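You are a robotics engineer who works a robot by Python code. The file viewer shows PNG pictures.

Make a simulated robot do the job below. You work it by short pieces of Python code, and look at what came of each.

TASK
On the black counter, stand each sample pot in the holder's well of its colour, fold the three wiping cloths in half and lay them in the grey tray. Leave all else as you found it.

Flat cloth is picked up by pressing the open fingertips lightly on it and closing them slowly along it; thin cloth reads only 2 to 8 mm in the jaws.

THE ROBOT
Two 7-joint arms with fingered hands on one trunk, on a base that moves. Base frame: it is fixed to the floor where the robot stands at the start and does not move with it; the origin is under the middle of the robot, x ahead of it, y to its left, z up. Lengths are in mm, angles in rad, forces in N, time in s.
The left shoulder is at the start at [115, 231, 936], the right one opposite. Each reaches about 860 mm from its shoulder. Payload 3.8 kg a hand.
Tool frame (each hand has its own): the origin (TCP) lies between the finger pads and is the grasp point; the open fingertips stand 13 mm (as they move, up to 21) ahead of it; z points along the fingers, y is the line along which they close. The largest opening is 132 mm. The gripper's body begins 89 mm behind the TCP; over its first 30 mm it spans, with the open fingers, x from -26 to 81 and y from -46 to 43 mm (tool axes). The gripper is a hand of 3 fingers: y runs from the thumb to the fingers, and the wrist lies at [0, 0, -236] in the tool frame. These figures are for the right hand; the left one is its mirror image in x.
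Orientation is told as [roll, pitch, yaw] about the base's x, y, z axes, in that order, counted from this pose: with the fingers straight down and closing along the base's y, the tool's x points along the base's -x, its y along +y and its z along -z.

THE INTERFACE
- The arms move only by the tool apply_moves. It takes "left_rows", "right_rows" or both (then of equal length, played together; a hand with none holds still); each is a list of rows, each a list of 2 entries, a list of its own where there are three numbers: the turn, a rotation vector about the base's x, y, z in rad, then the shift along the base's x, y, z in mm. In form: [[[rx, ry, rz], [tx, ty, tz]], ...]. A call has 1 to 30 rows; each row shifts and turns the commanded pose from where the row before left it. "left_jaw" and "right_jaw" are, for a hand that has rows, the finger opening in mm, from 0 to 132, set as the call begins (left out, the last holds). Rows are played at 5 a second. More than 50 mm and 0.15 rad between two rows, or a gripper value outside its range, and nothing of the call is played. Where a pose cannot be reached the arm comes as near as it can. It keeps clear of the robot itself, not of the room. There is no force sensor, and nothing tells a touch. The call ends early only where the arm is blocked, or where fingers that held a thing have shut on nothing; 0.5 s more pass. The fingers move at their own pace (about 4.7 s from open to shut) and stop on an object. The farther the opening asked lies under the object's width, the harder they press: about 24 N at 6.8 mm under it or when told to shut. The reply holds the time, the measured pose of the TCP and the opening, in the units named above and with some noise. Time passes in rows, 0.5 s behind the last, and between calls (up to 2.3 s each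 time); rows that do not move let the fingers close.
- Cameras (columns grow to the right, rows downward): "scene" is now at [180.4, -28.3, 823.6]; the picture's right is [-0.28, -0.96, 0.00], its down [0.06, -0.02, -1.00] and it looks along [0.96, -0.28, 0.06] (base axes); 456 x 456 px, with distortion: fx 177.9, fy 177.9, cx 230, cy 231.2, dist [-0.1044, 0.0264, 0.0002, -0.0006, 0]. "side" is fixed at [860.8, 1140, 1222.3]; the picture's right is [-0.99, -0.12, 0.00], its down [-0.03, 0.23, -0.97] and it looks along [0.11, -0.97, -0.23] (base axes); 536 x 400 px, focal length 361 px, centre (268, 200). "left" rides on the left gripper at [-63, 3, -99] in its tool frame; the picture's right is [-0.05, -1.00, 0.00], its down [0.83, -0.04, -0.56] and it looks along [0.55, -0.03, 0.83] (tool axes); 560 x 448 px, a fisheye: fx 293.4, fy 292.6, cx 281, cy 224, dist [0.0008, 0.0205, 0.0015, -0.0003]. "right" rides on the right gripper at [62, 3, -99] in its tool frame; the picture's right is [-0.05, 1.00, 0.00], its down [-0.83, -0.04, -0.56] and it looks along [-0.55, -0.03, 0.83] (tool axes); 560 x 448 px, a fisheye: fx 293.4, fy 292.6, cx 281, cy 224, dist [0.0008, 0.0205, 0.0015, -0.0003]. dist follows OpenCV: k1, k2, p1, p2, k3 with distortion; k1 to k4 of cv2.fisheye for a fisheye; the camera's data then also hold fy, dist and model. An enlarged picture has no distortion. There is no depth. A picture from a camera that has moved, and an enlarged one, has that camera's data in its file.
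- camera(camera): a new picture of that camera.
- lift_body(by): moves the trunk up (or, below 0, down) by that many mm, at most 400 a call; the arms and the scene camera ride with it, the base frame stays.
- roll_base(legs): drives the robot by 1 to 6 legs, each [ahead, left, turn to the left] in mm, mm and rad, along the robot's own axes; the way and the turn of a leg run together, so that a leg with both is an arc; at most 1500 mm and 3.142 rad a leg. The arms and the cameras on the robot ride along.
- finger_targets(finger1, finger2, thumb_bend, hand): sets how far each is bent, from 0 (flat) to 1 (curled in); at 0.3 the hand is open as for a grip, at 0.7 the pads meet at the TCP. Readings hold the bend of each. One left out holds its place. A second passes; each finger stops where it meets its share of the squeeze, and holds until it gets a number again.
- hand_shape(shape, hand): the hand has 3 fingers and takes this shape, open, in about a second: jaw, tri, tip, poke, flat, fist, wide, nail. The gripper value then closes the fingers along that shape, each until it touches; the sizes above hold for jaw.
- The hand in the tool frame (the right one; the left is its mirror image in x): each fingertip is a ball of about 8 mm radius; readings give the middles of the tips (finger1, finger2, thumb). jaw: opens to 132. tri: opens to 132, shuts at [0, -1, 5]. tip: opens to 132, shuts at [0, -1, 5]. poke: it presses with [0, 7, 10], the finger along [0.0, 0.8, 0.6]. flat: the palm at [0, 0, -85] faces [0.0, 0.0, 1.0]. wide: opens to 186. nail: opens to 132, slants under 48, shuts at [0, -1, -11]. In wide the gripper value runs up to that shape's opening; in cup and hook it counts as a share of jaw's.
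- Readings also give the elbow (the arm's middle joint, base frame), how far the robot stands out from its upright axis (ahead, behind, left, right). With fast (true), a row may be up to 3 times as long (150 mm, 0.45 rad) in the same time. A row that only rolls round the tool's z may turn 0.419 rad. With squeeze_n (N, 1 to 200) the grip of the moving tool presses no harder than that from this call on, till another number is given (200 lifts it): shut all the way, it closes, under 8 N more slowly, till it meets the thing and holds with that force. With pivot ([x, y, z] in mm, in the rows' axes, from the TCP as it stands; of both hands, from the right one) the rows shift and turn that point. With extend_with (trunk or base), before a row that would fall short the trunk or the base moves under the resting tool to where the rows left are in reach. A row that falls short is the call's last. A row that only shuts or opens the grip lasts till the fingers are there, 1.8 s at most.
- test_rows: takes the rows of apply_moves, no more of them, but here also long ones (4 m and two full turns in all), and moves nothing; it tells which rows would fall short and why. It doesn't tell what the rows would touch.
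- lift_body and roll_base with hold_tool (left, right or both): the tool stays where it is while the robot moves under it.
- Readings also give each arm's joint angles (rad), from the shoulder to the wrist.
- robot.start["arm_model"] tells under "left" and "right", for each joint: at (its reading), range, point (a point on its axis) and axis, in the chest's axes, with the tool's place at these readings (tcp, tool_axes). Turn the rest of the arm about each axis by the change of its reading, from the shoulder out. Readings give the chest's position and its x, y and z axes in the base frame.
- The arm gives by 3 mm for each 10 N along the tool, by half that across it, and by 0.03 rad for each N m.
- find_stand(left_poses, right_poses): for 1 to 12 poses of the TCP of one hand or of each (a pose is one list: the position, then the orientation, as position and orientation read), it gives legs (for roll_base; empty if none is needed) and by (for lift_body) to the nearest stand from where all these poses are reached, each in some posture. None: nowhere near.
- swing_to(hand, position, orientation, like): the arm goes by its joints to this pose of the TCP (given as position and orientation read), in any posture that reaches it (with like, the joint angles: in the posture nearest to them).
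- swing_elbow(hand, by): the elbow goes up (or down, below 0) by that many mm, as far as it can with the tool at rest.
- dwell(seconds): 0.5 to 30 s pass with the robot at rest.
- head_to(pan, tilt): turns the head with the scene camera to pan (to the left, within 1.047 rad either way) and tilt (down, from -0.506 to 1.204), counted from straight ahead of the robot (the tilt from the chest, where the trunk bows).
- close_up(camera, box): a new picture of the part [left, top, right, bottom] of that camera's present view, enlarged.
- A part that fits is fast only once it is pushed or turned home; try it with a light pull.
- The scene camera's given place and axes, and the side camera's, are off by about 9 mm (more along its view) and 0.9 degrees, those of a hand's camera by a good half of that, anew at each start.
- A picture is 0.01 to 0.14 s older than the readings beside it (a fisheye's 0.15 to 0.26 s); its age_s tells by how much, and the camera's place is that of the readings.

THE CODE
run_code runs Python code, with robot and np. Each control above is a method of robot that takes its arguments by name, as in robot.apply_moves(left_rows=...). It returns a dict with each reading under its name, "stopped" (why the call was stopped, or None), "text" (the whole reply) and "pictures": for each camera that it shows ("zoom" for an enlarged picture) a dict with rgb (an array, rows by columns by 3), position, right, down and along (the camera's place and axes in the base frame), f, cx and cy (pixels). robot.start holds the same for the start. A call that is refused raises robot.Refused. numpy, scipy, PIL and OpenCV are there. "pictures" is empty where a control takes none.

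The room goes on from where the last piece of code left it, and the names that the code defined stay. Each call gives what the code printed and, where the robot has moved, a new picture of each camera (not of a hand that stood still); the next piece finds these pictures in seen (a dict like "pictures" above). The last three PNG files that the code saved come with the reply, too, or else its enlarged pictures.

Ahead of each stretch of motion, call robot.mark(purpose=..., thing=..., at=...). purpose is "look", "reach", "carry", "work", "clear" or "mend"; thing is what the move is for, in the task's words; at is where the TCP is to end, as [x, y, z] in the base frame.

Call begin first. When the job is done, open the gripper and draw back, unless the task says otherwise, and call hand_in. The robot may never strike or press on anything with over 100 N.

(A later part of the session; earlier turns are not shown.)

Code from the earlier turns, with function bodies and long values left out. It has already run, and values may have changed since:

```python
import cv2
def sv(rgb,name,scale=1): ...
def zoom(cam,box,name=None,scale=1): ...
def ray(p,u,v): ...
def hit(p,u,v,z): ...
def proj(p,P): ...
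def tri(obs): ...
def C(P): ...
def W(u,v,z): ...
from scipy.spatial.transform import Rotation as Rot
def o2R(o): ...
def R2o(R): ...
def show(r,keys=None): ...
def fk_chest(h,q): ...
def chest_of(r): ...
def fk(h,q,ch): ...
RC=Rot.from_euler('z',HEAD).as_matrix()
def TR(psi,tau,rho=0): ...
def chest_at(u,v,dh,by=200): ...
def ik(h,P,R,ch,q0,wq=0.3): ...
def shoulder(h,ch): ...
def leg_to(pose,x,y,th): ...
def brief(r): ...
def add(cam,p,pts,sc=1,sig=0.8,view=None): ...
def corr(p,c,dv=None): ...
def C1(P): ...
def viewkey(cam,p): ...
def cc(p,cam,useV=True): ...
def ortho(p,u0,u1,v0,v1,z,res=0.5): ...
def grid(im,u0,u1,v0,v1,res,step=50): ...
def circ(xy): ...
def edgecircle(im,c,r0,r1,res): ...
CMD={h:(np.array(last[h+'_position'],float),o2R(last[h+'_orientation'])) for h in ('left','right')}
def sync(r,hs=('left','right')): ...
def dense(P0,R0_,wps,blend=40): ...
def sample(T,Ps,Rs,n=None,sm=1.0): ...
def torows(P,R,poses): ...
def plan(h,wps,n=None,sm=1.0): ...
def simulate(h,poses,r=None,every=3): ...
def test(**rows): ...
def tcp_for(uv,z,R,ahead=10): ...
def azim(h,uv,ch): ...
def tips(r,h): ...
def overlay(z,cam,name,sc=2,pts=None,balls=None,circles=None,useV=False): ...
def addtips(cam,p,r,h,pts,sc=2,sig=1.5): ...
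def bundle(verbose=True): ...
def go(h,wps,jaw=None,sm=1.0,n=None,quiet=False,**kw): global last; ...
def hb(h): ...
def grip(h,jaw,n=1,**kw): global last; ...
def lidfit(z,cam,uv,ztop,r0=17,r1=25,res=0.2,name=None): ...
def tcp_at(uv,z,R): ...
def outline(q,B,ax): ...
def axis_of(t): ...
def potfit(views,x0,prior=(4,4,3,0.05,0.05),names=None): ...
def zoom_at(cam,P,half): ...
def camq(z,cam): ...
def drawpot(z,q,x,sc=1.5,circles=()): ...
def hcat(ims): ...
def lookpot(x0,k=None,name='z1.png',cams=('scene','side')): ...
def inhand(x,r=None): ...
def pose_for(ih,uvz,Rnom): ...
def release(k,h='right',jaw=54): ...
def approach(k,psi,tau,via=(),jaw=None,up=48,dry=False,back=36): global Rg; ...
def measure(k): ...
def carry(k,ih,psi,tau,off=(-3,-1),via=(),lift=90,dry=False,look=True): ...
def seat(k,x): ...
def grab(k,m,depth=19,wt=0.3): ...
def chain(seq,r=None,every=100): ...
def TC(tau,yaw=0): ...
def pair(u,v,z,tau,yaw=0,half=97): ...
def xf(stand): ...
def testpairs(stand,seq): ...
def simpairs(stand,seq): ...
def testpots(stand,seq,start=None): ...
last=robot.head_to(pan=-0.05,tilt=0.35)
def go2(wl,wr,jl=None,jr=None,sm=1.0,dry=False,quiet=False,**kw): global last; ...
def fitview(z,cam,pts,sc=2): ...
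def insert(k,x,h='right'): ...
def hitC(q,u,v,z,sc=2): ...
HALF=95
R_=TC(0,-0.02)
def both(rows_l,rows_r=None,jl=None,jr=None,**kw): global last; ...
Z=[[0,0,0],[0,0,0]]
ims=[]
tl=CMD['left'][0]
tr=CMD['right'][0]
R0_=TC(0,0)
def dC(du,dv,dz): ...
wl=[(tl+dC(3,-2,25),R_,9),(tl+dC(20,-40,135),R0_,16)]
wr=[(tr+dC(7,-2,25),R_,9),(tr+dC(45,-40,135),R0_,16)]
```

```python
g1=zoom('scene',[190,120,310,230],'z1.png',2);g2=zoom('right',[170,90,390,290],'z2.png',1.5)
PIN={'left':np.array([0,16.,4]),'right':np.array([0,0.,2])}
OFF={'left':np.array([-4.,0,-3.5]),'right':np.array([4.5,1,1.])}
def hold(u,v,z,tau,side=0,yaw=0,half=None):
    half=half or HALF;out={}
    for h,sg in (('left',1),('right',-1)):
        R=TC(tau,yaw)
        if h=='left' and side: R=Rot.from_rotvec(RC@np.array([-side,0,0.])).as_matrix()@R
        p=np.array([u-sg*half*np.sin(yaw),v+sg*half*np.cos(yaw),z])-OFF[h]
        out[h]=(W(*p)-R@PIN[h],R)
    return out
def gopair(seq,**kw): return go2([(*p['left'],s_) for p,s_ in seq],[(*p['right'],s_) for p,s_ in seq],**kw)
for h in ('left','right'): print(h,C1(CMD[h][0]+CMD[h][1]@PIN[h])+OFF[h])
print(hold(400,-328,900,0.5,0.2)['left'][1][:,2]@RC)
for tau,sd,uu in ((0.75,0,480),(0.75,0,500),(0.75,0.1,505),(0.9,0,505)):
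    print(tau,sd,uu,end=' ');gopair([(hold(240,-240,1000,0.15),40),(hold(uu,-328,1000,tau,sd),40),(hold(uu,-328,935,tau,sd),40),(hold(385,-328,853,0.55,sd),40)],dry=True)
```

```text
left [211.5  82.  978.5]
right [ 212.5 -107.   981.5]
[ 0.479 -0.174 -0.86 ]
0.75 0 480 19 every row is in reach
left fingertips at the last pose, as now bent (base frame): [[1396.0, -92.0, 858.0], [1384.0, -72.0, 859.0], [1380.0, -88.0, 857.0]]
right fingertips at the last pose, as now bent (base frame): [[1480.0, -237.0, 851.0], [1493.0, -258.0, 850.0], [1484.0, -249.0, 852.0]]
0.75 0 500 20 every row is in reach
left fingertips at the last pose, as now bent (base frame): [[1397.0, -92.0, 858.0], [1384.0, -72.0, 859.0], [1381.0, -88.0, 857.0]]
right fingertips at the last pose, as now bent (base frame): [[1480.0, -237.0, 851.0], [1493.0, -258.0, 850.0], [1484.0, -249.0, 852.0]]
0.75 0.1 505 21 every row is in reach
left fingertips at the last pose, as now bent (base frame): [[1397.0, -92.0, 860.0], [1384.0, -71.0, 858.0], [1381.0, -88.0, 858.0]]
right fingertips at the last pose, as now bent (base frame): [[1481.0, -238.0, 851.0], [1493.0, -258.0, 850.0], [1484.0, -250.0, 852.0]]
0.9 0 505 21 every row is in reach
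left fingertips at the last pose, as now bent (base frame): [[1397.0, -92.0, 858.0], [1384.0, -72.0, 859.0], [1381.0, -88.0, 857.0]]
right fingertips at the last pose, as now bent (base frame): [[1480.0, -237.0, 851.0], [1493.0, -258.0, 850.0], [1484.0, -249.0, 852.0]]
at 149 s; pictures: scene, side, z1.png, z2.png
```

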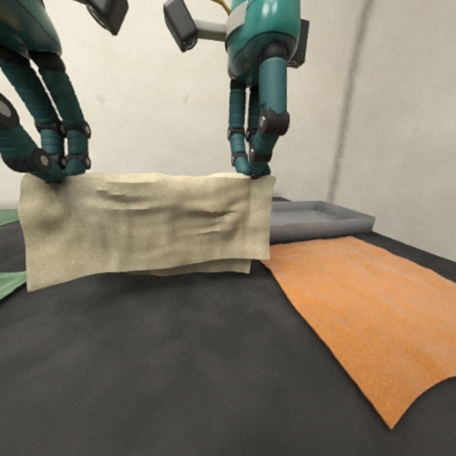

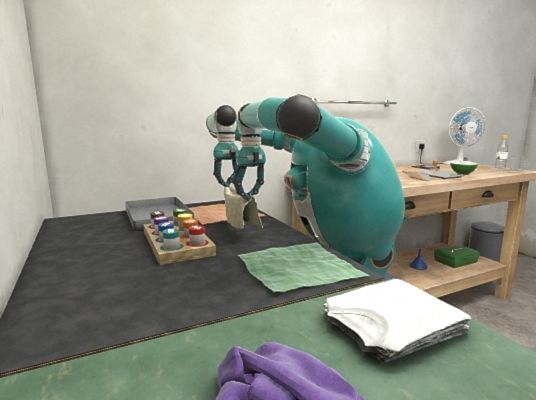

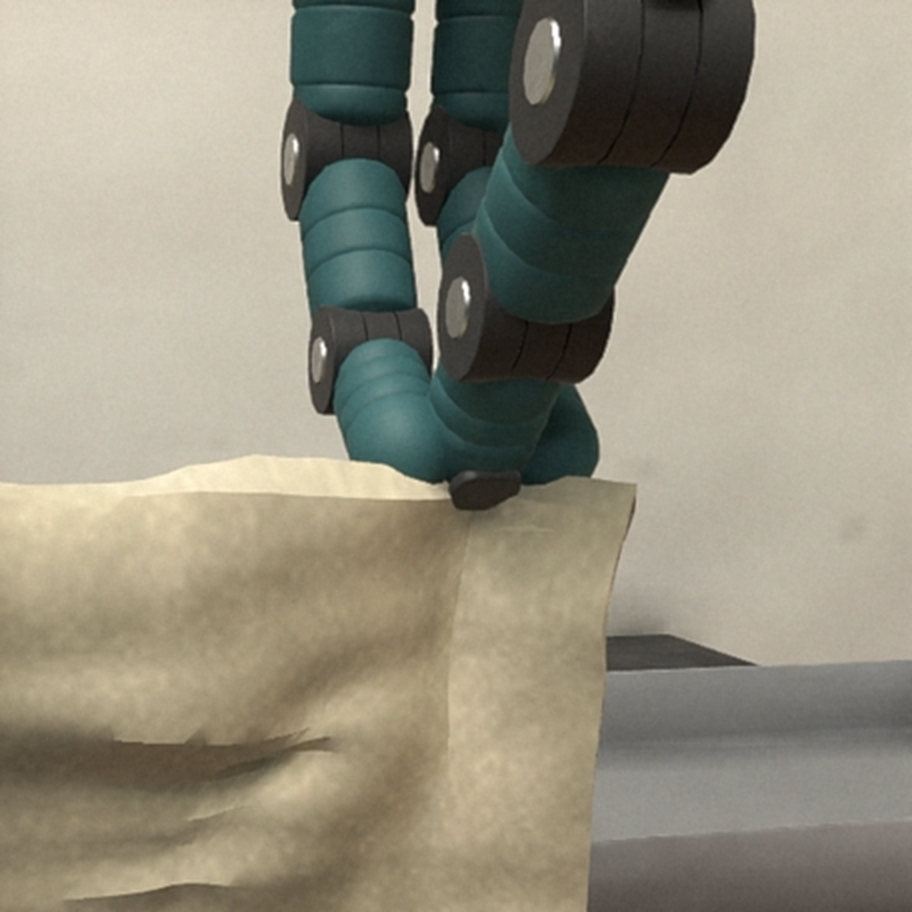

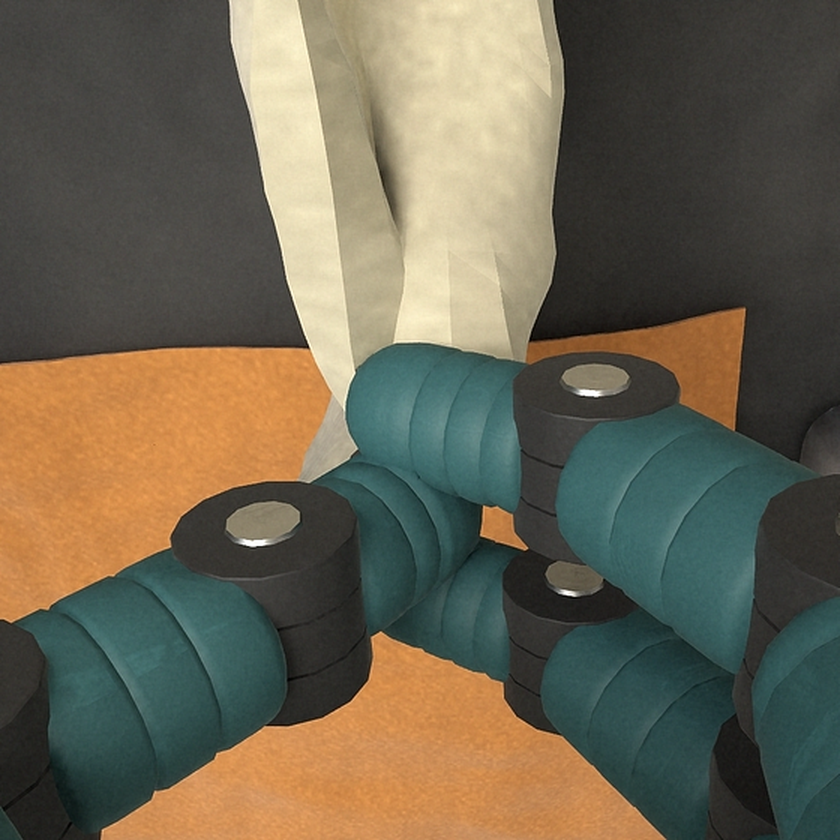

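```python
HALF=94
robot.mark(purpose='carry',thing='white wiping cloth',at=[float(a) for a in W(385,-328,855)])
r=gopair([(hold(245,-265,998,0.2),26),(hold(360,-326,1002,0.5),26),(hold(470,-328,975,0.75),22)],sm=1.3)
f2=zoom('side',[90,150,230,250],'z2.png',2);f3=zoom('scene',[220,130,400,260],'z1.png',2)
```

```text
t 153.6 left [ 459.6 -234.7  970.1] err [-0.  -0.7 -0.4] [-0.002  0.003  0.004] w 8.4 q [2.206, 0.178, -1.632, 0.934, -1.95, 1.3, -1.604] elb [ 210.   48. 1184.] tips [[-12.4, 20.0, 4.2], [11.7, 22.1, 4.5], [0.7, 10.2, -0.6]] chest [809.7, -182.7, 1116.5]
t 153.6 right [ 464.1 -423.9  975. ] err [-0.  -0.9 -0.5] [-0.002 -0.001  0.002] w 0.0 q [1.559, 1.285, -1.014, 1.525, 1.248, -0.962, 0.503] elb [  19. -514. 1127.] tips [[11.8, 1.8, 4.2], [-12.5, 1.1, 3.6], [0.3, -2.0, 0.8]] chest [809.7, -182.7, 1116.5]
at 154 s; pictures: scene, right, left, side, z2.png, z1.png
```

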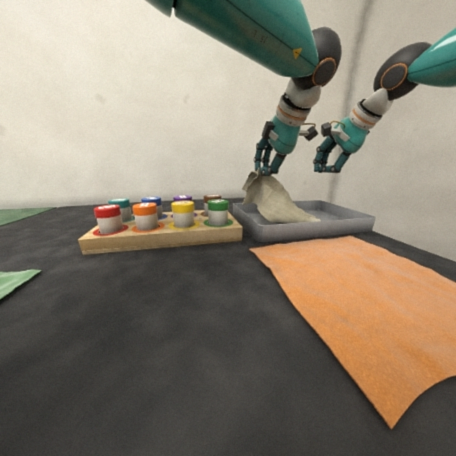

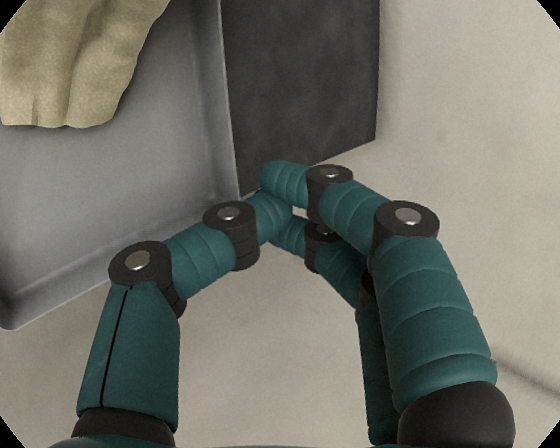

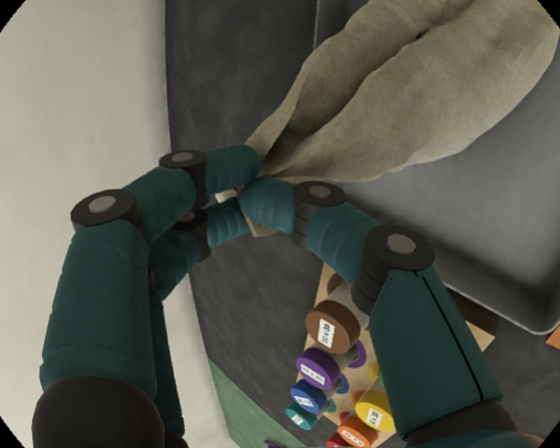

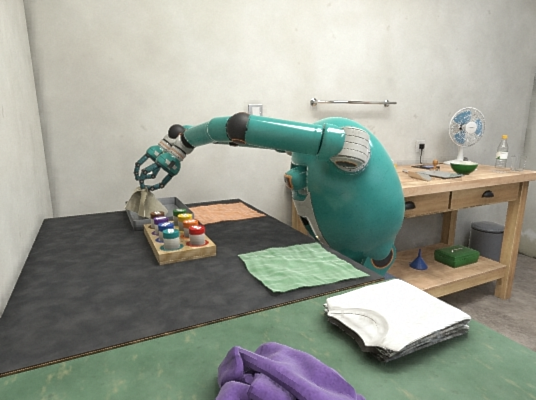

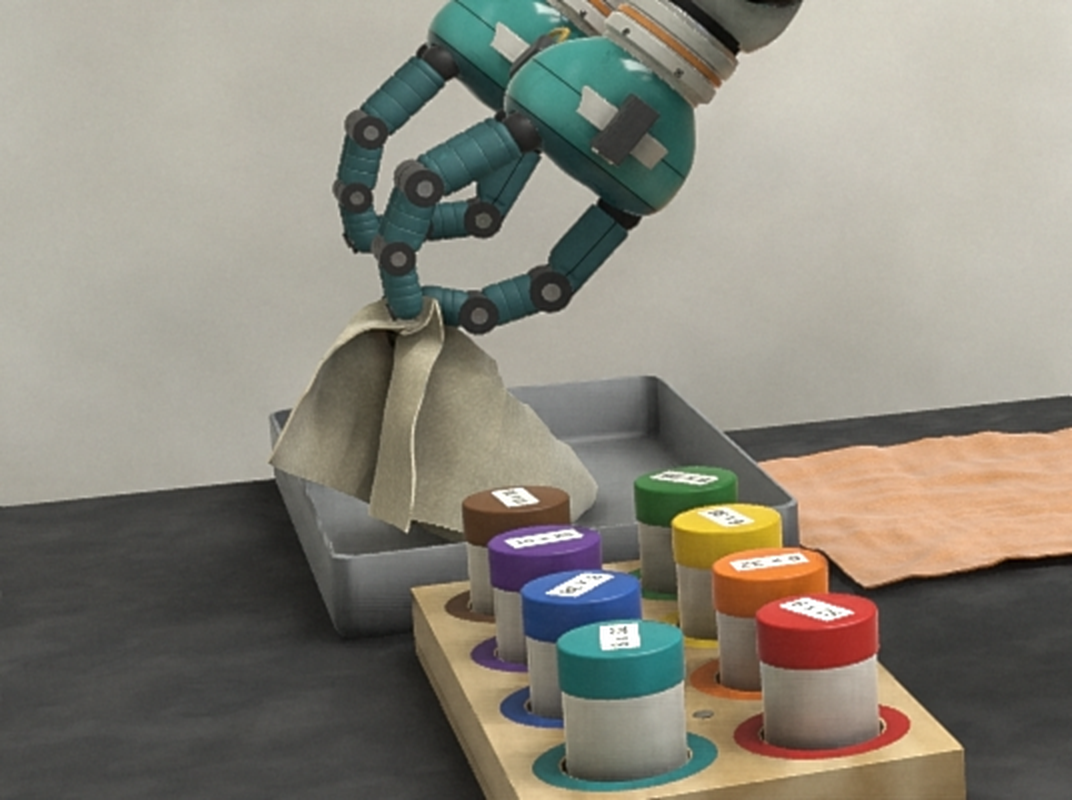

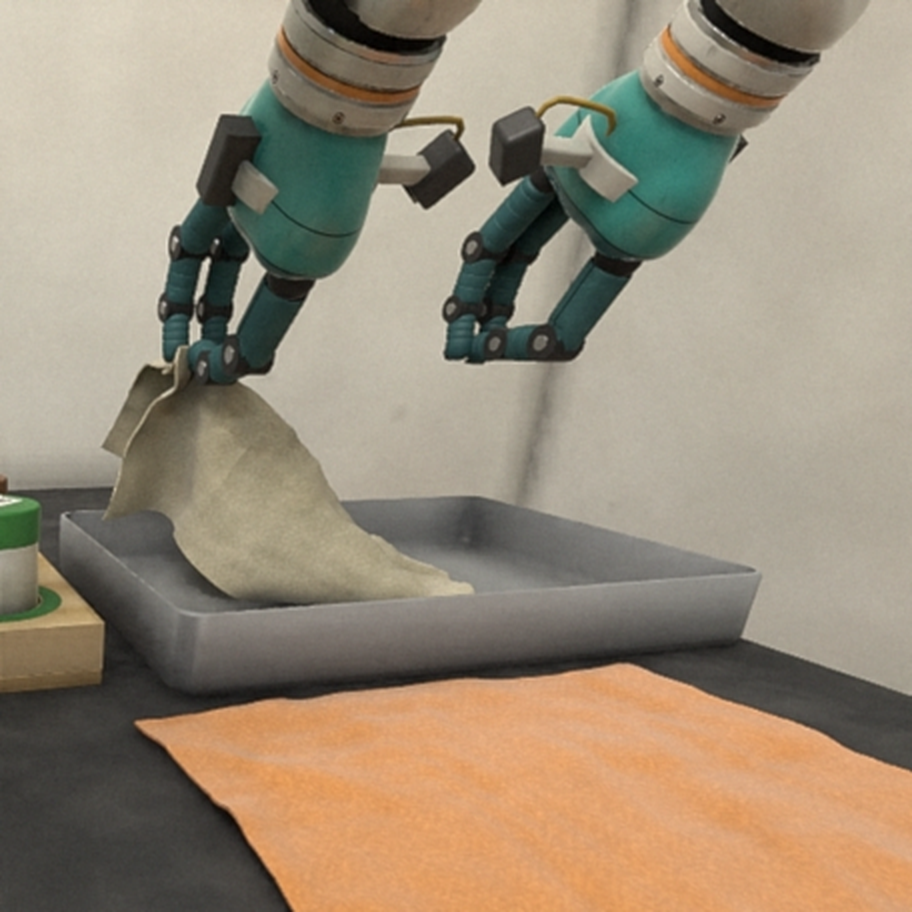

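```python
g1=zoom('right',[0,0,260,200],'z1.png',1.8);g2=zoom('left',[200,0,560,260],'z2.png',1.8)
q=cc(g1,'right',False);sv(grid(ortho(q,280,560,-500,-150,848,0.4),280,560,-500,-150,0.4),'z3.png')
```

```text
at 154 s; pictures: z1.png, z2.png, z3.png
```

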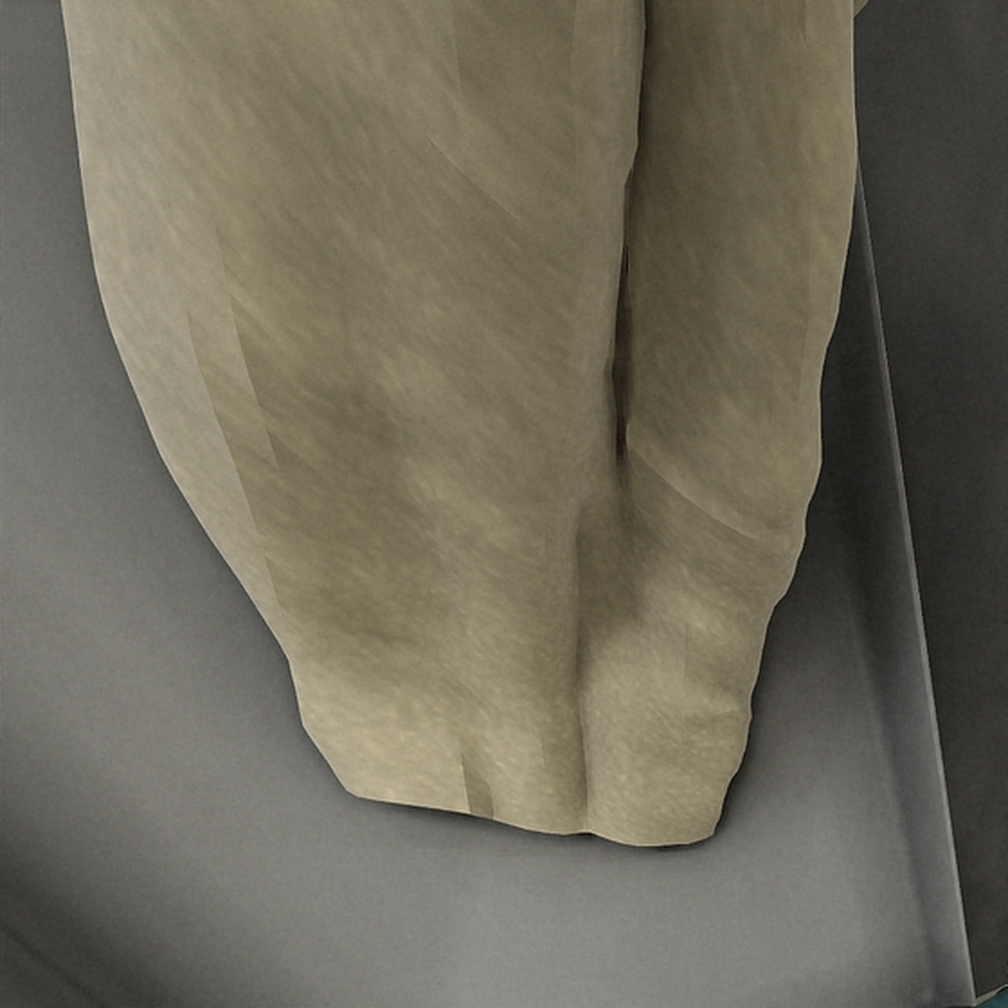

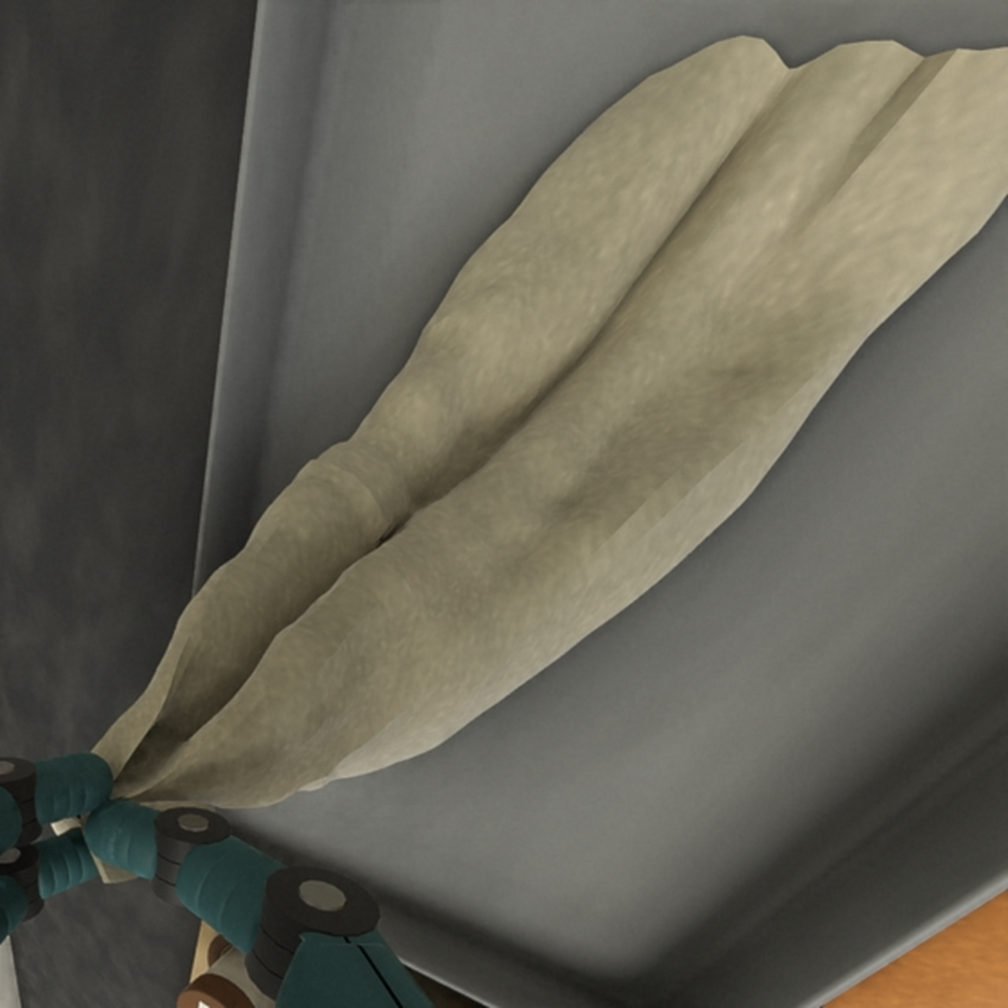

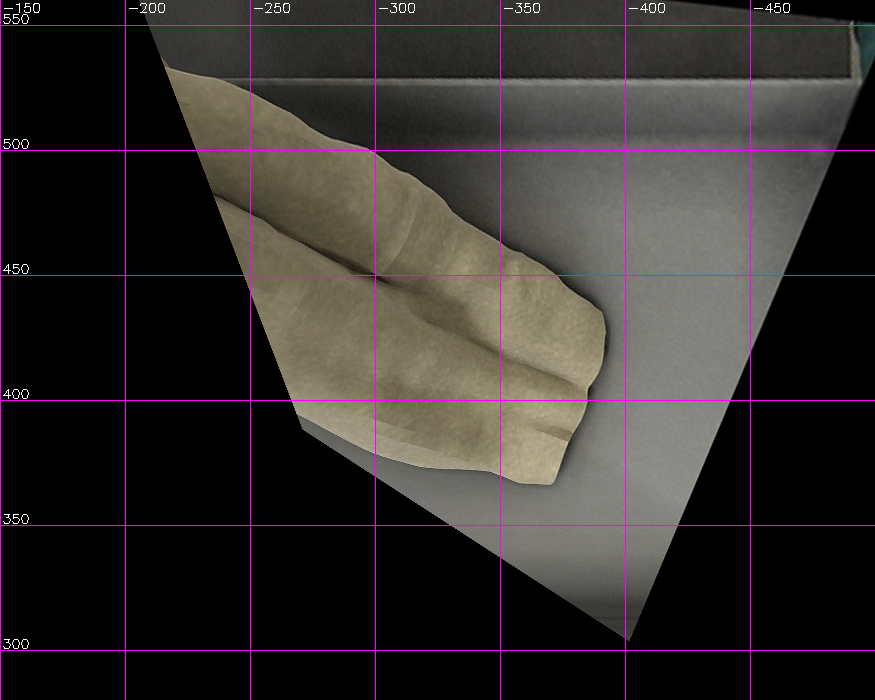

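```python
qa=cc(g1,'right',False);qb=cc(g2,'left',False)
def p18(p): return ((p[0]+.5)/1.8-.5,(p[1]+.5)/1.8-.5)
for nm,a,b in [('valley spot',(622,455),(390,538)),('valley end',(587,833),(790,68)),('near facet end',(480,815),(938,55)),('far ridge',(630,435),(405,490)),('far crease',(800,550),(310,462)),('far end',(715,835),(745,38))]:
    X,e=tri([(qa,*p18(a)),(qb,*p18(b))]);print(nm,C1(X),e)
g3=zoom('scene',[235,160,335,240],'z1.png',2)
g4=zoom('side',[120,175,190,230],'z2.png',2)
g5=zoom('right',[0,0,130,110],'z3.png',1.5)
```

```text
valley spot [ 448.4 -309.8  872.9] [6.3, 6.3]
valley end [ 410.2 -384.6  846. ] [6.0, 6.0]
near facet end [ 390.8 -376.8  851.3] [5.6, 5.6]
far ridge [ 442.  -315.6  899.9] [4.0, 4.0]
far crease [ 474.5 -325.3  889. ] [4.1, 4.1]
far end [ 430.6 -390.   848.6] [5.3, 5.3]
at 154 s; pictures: z1.png, z2.png, z3.png
```

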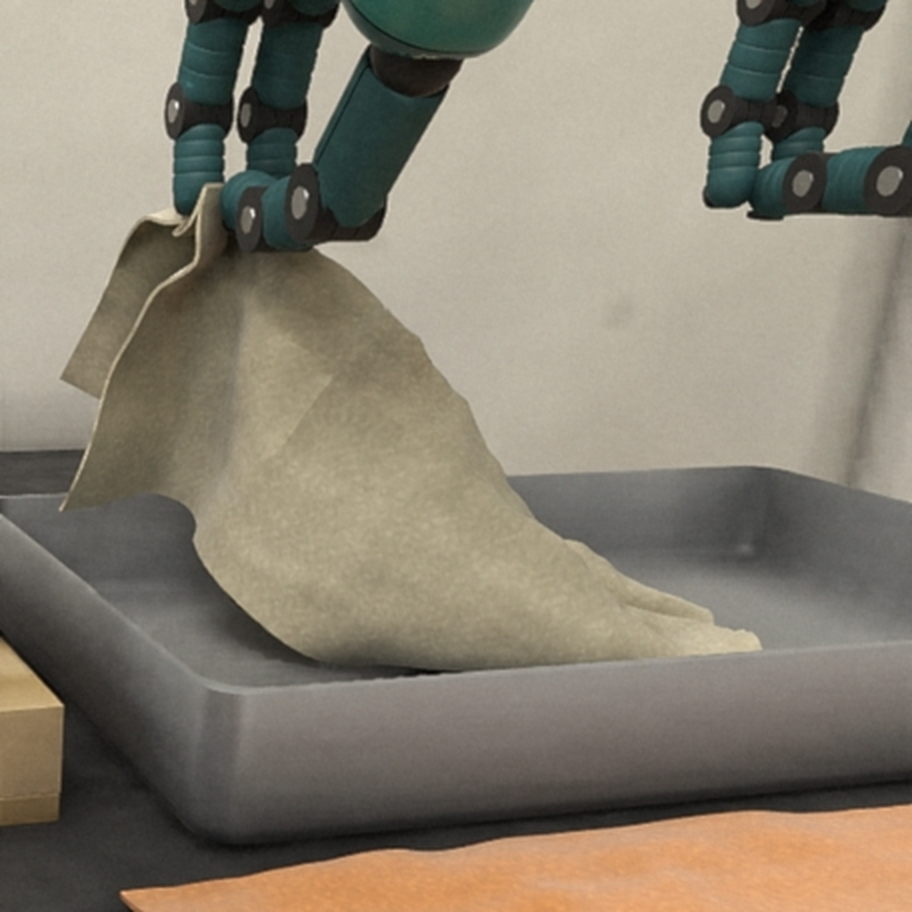

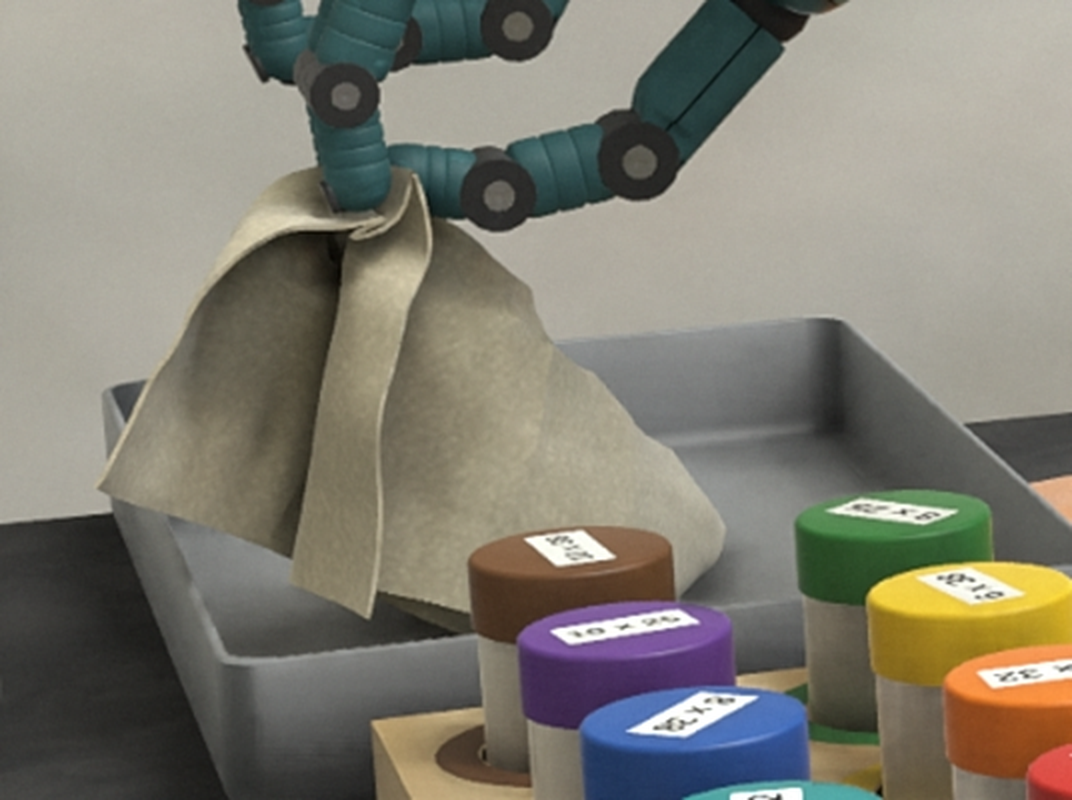

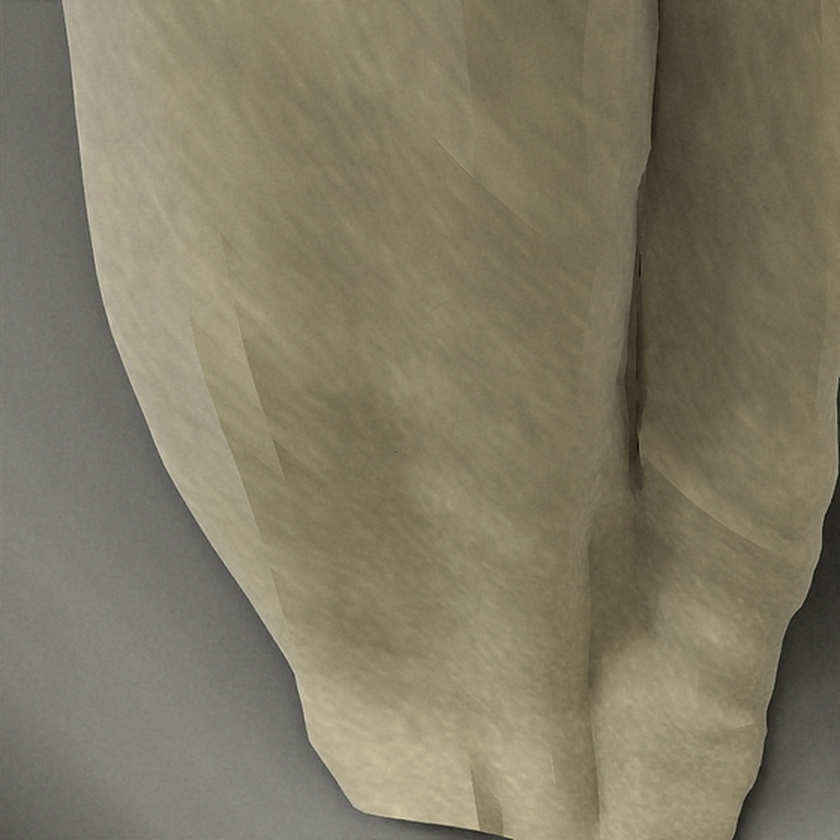

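```python
def Rside(sig,tau=0,yaw=0):
    "closing along u; fingers leaning sig toward +v"
    return Rot.from_rotvec(RC@np.array([sig,0,0.])).as_matrix()@TC(tau,yaw)
def lp(u,v,z,tau):
    R=TC(tau);return (W(*(np.array([u,v,z])-OFF['left']))-R@PIN['left'],R)
print(Rside(1.1)[:,2]@RC)
robot.mark(purpose='mend',thing='white wiping cloth',at=[float(a) for a in W(265,-110,1135)])
wl=[(*lp(405,-222,1090,0.55),20),(*lp(265,-110,1135,0.3),22)]
wr=[(W(420,-450,975),Rside(0.35,0.45),40),(W(262,-320,935),Rside(1.1),40)]
r=go2(wl,wr,jr=80,sm=1.2)
if r:
    f2=zoom('side',[150,100,330,260],'z2.png',2);f3=zoom('scene',[140,20,400,300],'z1.png',2)
```

```text
[ 0.     0.891 -0.454]
t 158.6 left [ 252.4 -109.6 1137.3] err [-0.2  0.4 -0.3] [0.004 0.004 0.002] w 8.0 q [2.442, 0.663, -1.258, 1.621, -1.318, 1.766, -1.431] elb [ 213.  182. 1306.] tips [[-12.4, 20.0, 4.2], [11.7, 22.1, 4.5], [0.7, 10.2, -0.6]] chest [809.5, -182.7, 1116.9]
t 158.6 right [ 262.2 -320.4  935. ] err [ 0.2 -0.4  0. ] [ 0.001 -0.004 -0.001] w 80.6 q [1.124, 1.314, -0.745, 1.398, 2.539, -1.433, -0.007] elb [ -37. -537. 1065.] tips [[12.2, 48.5, 4.6], [-12.3, 47.9, 5.1], [-0.2, -48.8, 4.0]] chest [809.5, -182.7, 1116.9]
at 159 s; pictures: scene, right, left, side, z2.png, z1.png
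```

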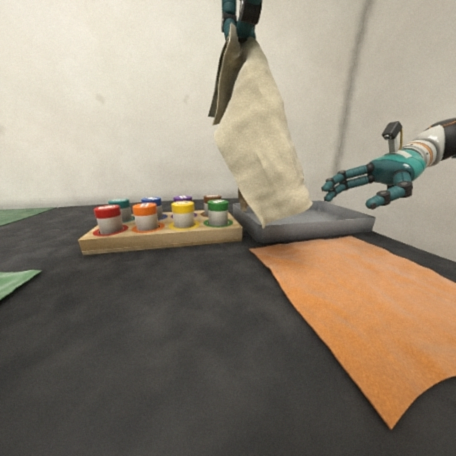

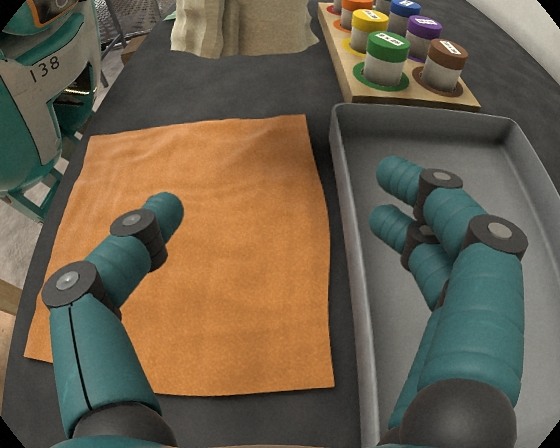

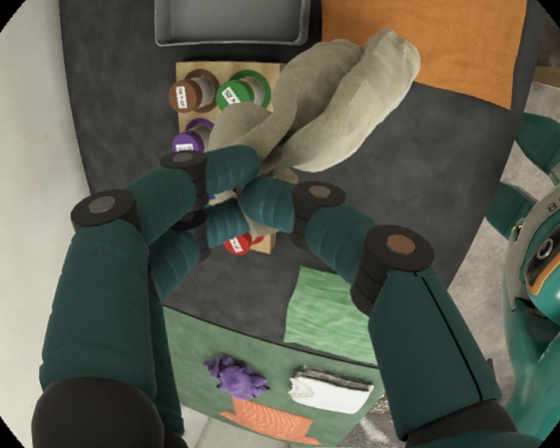

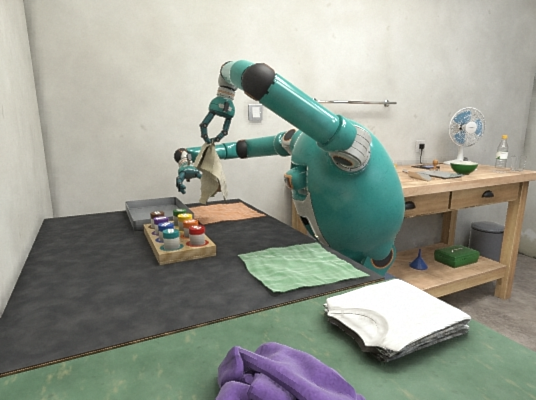

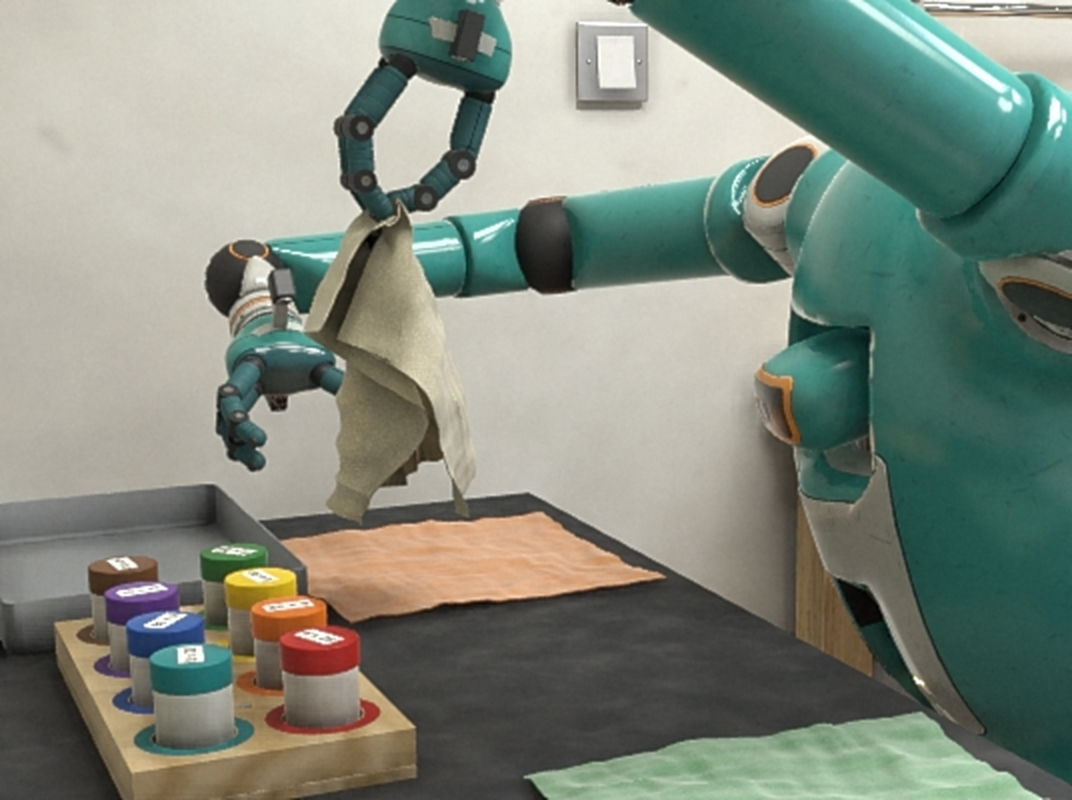

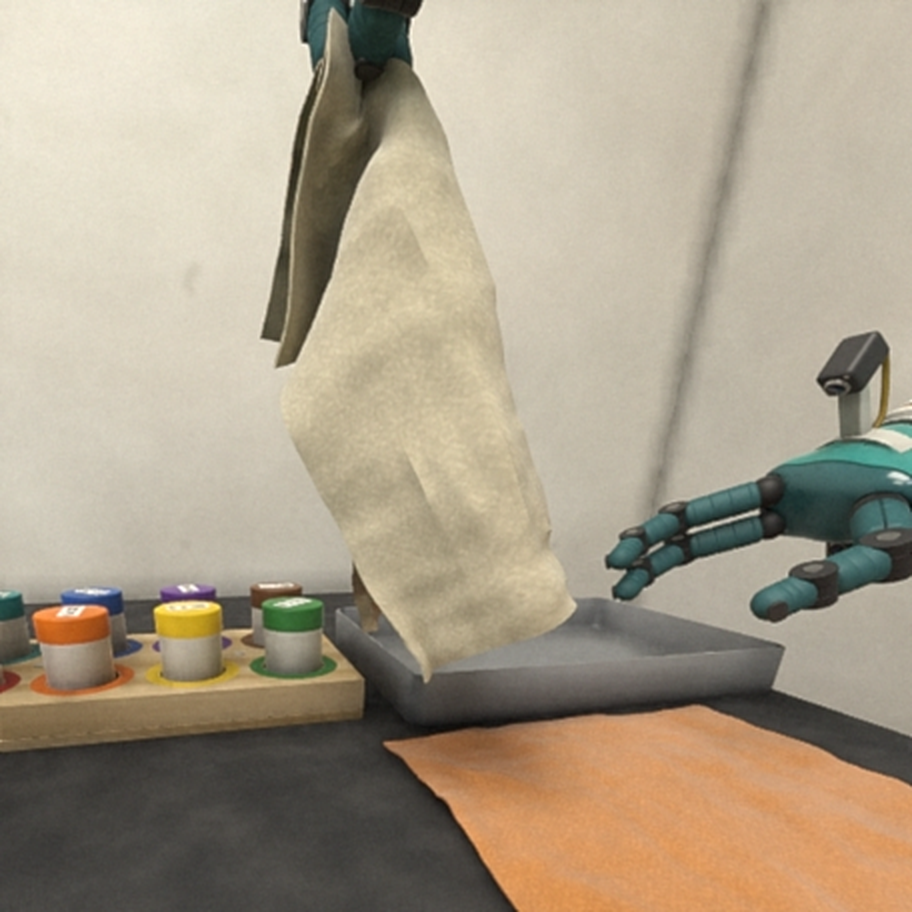

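```python
last=robot.dwell(seconds=1.0)
h1=zoom('right',[150,0,340,90],'z1.png',1.8);h2=zoom('scene',[225,160,335,240],'z2.png',2);h3=zoom('side',[185,175,245,215],'z3.png',2)
for z in (h1,h2,h3): print({a:(b if a!='rgb' else b.shape) for a,b in z.items()})
```

```text
{'position': array([1365. , -275.5, 1034.9]), 'right': array([ 0.847,  0.529, -0.042]), 'down': array([ 0.445, -0.751, -0.489]), 'along': array([-0.29 ,  0.395, -0.872]), 'f': 653.9, 'cx': 393.9, 'cy': 779.6, 'age_s': 0.223, 'rgb': (560, 560, 3)}
{'position': array([ 976.3, -119.9,  987.7]), 'right': array([ 0.332, -0.943,  0.   ]), 'down': array([-0.323, -0.113, -0.94 ]), 'along': array([ 0.886,  0.312, -0.342]), 'f': 700.9, 'cx': 19.7, 'cy': 357.9, 'age_s': 0.029, 'rgb': (456, 456, 3)}
{'position': array([ 860.8, 1140. , 1222.3]), 'right': array([-0.993, -0.117,  0.   ]), 'down': array([-0.026,  0.225, -0.974]), 'along': array([ 0.114, -0.967, -0.227]), 'f': 3226.6, 'cx': 741.5, 'cy': 244.7, 'age_s': 0.074, 'rgb': (400, 536, 3)}
at 163 s; pictures: scene, side, z1.png, z2.png, z3.png
```

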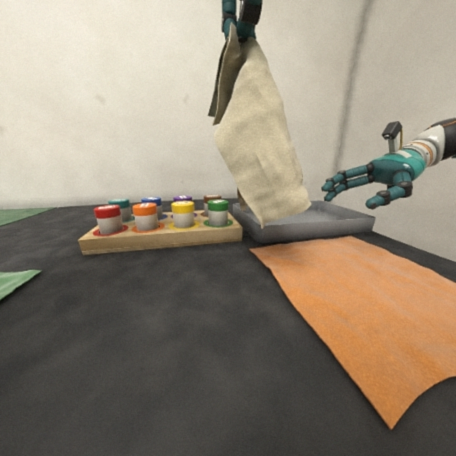

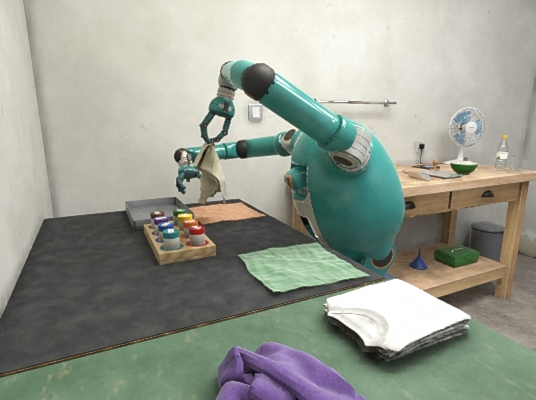

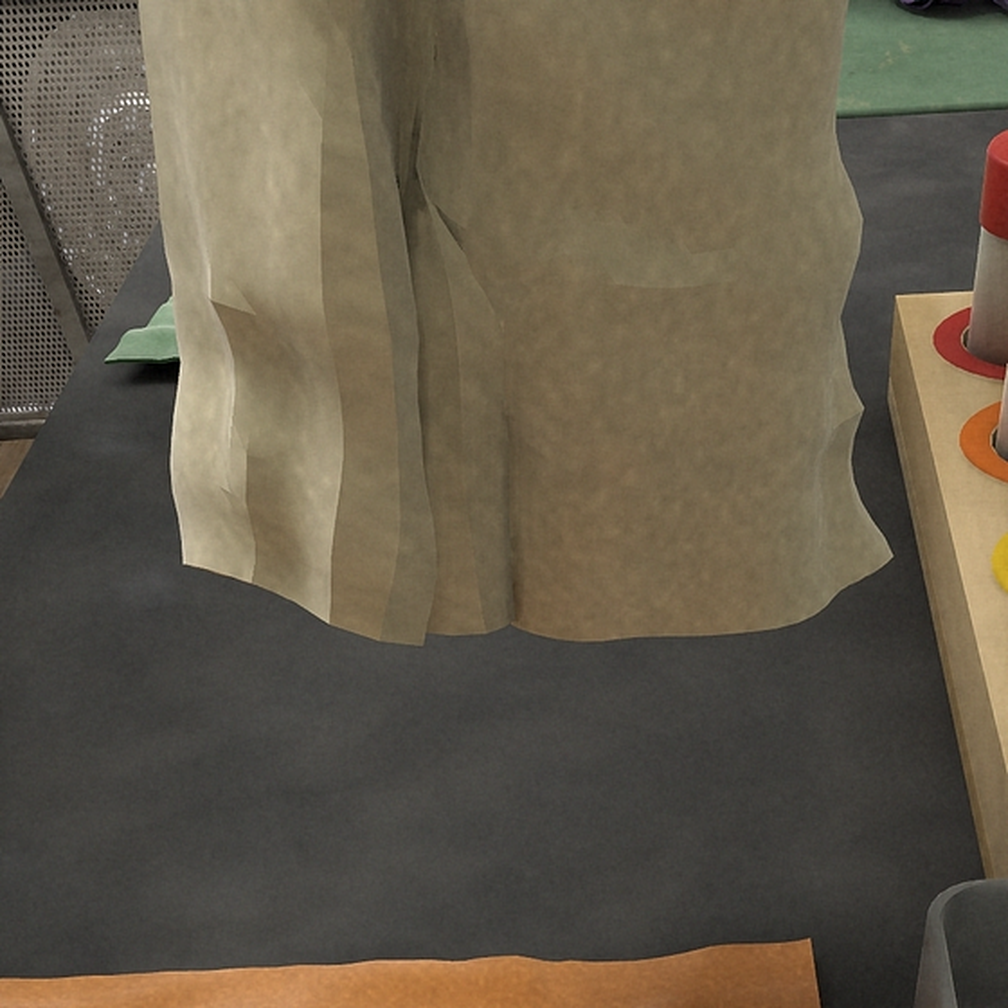

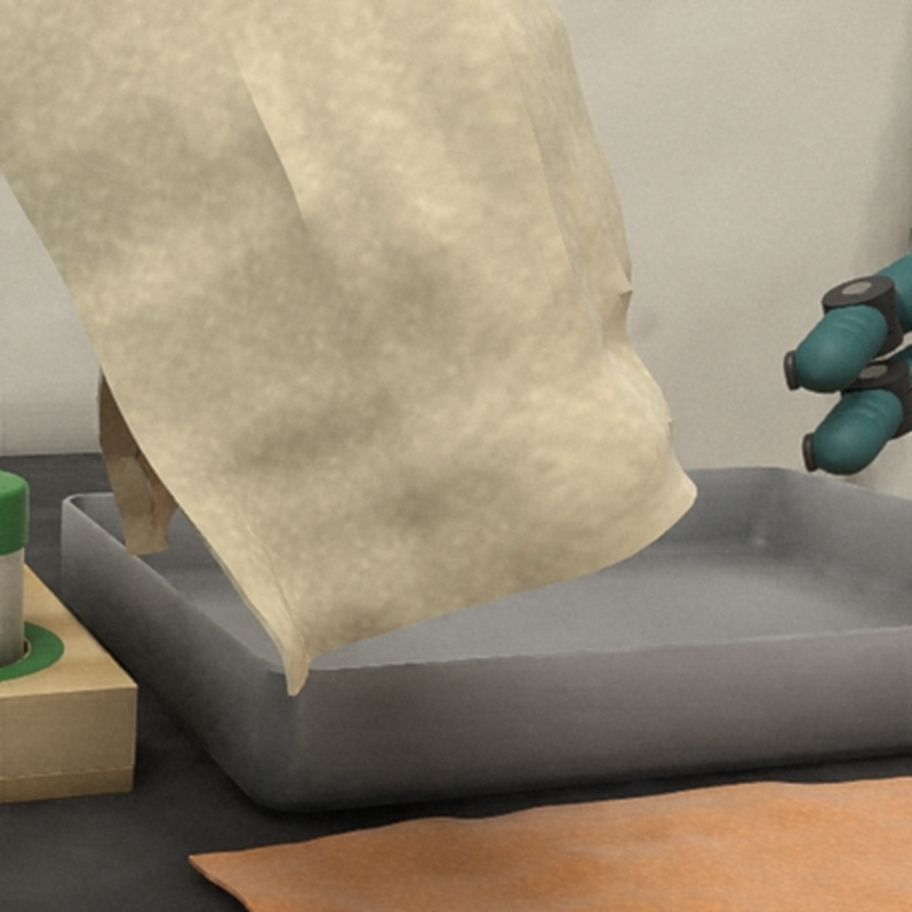

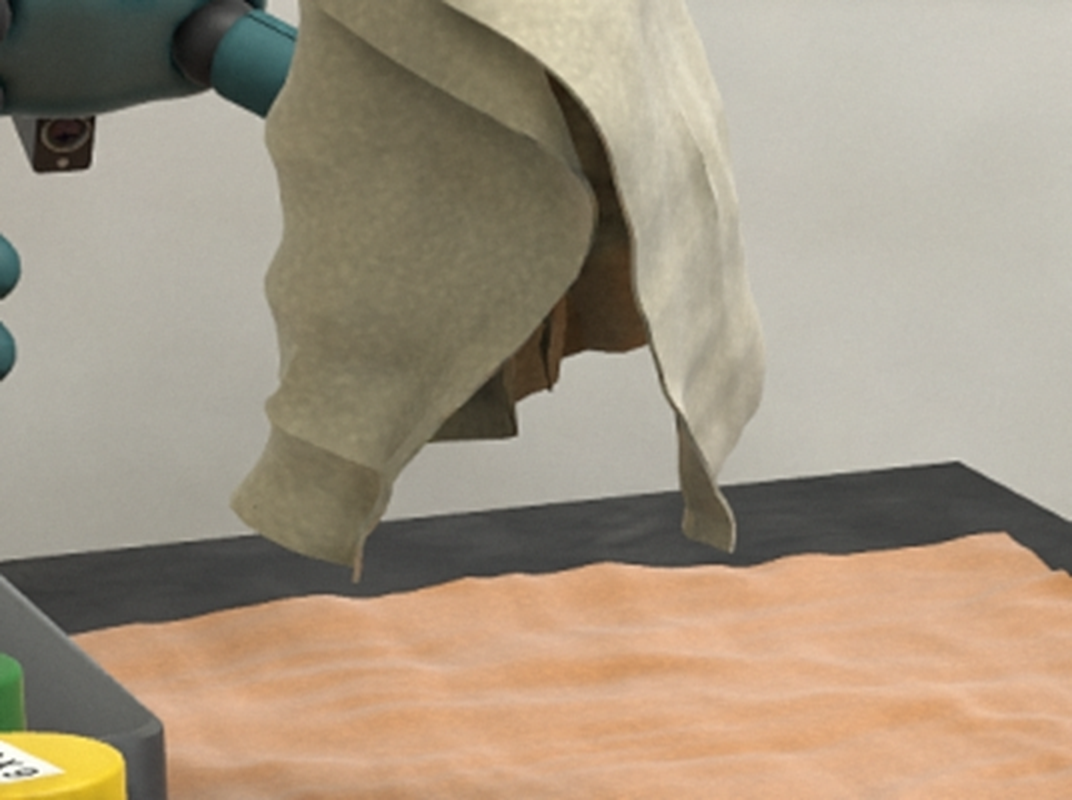

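```python
qa=cc(h1,'right',False);qs=camq(h2,'scene');qd=camq(h3,'side')
def ps(p,sc): return ((p[0]+.5)/sc-.5,(p[1]+.5)/sc-.5)
def T3(r_=None,s_=None,d_=None):
    o=[]
    if r_: o.append((qa,*ps(r_,1.8)))
    if s_: o.append((qs,*ps(s_,2)))
    if d_: o.append((qd,*ps(d_,2)))
    X,e=tri(o);return C1(X),e
print('near corner',T3(s_=(295,695),d_=(733,552)))
print('near corner b',T3(s_=(308,655),d_=(683,530)))
print('far corner',T3(s_=(130,555),d_=(356,582)))
print('far bend',T3(r_=(893,556),d_=(232,503)),T3(s_=(168,548),d_=(232,503)))
print('far bump',T3(r_=(863,410),d_=(266,408)),T3(r_=(862,218),d_=(265,285)))
print('valley',T3(r_=(513,623),d_=(515,435)))
print('facet',T3(r_=(425,645),d_=(552,390)),T3(r_=(330,623),d_=(585,350)))
print('near ridge',T3(r_=(252,582),s_=(695,490)),T3(r_=(330,623),s_=(695,490)),T3(r_=(183,563),s_=(695,490)),T3(r_=(183,563),s_=(620,560)))
print('notch',T3(r_=(212,302),s_=(632,292)),T3(r_=(253,316),s_=(632,292)),T3(r_=(237,490),s_=(671,422)))
h4=zoom('left',[260,10,440,190],'z1.png',1.8)
```

```text
near corner (array([ 211.1, -125.2,  911.5]), [0.3, 0.3])
near corner b (array([ 219.4, -131. ,  915.4]), [0.6, 0.6])
far corner (array([ 289.7, -122.6,  914.6]), [0.0, 0.0])
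far bend (array([ 301.9, -155.5,  925.5]), [3.0, 3.0]) (array([ 307.2, -139.1,  919.9]), [9.0, 9.0])
far bump (array([ 295.3, -152.1,  945.1]), [2.9, 2.9]) (array([ 293. , -157.4,  969. ]), [3.0, 3.0])
valley (array([ 236.9, -179. ,  929.2]), [2.5, 2.5])
facet (array([ 224.7, -193.6,  934.5]), [1.9, 1.9]) (array([ 214.2, -201.3,  941.4]), [2.8, 2.8])
near ridge (array([ 198.6, -184.6,  943. ]), [1.8, 1.8]) (array([ 210.7, -194. ,  940.7]), [1.1, 1.1]) (array([ 187.9, -177.5,  944.3]), [3.5, 3.5]) (array([ 181.2, -161.3,  936.7]), [3.1, 3.1])
notch (array([ 200.8, -169.4,  971.3]), [2.3, 2.3]) (array([ 207.1, -174. ,  970.9]), [2.2, 2.2]) (array([ 199.2, -178.9,  953. ]), [2.2, 2.2])
at 163 s; pictures: z1.png
```

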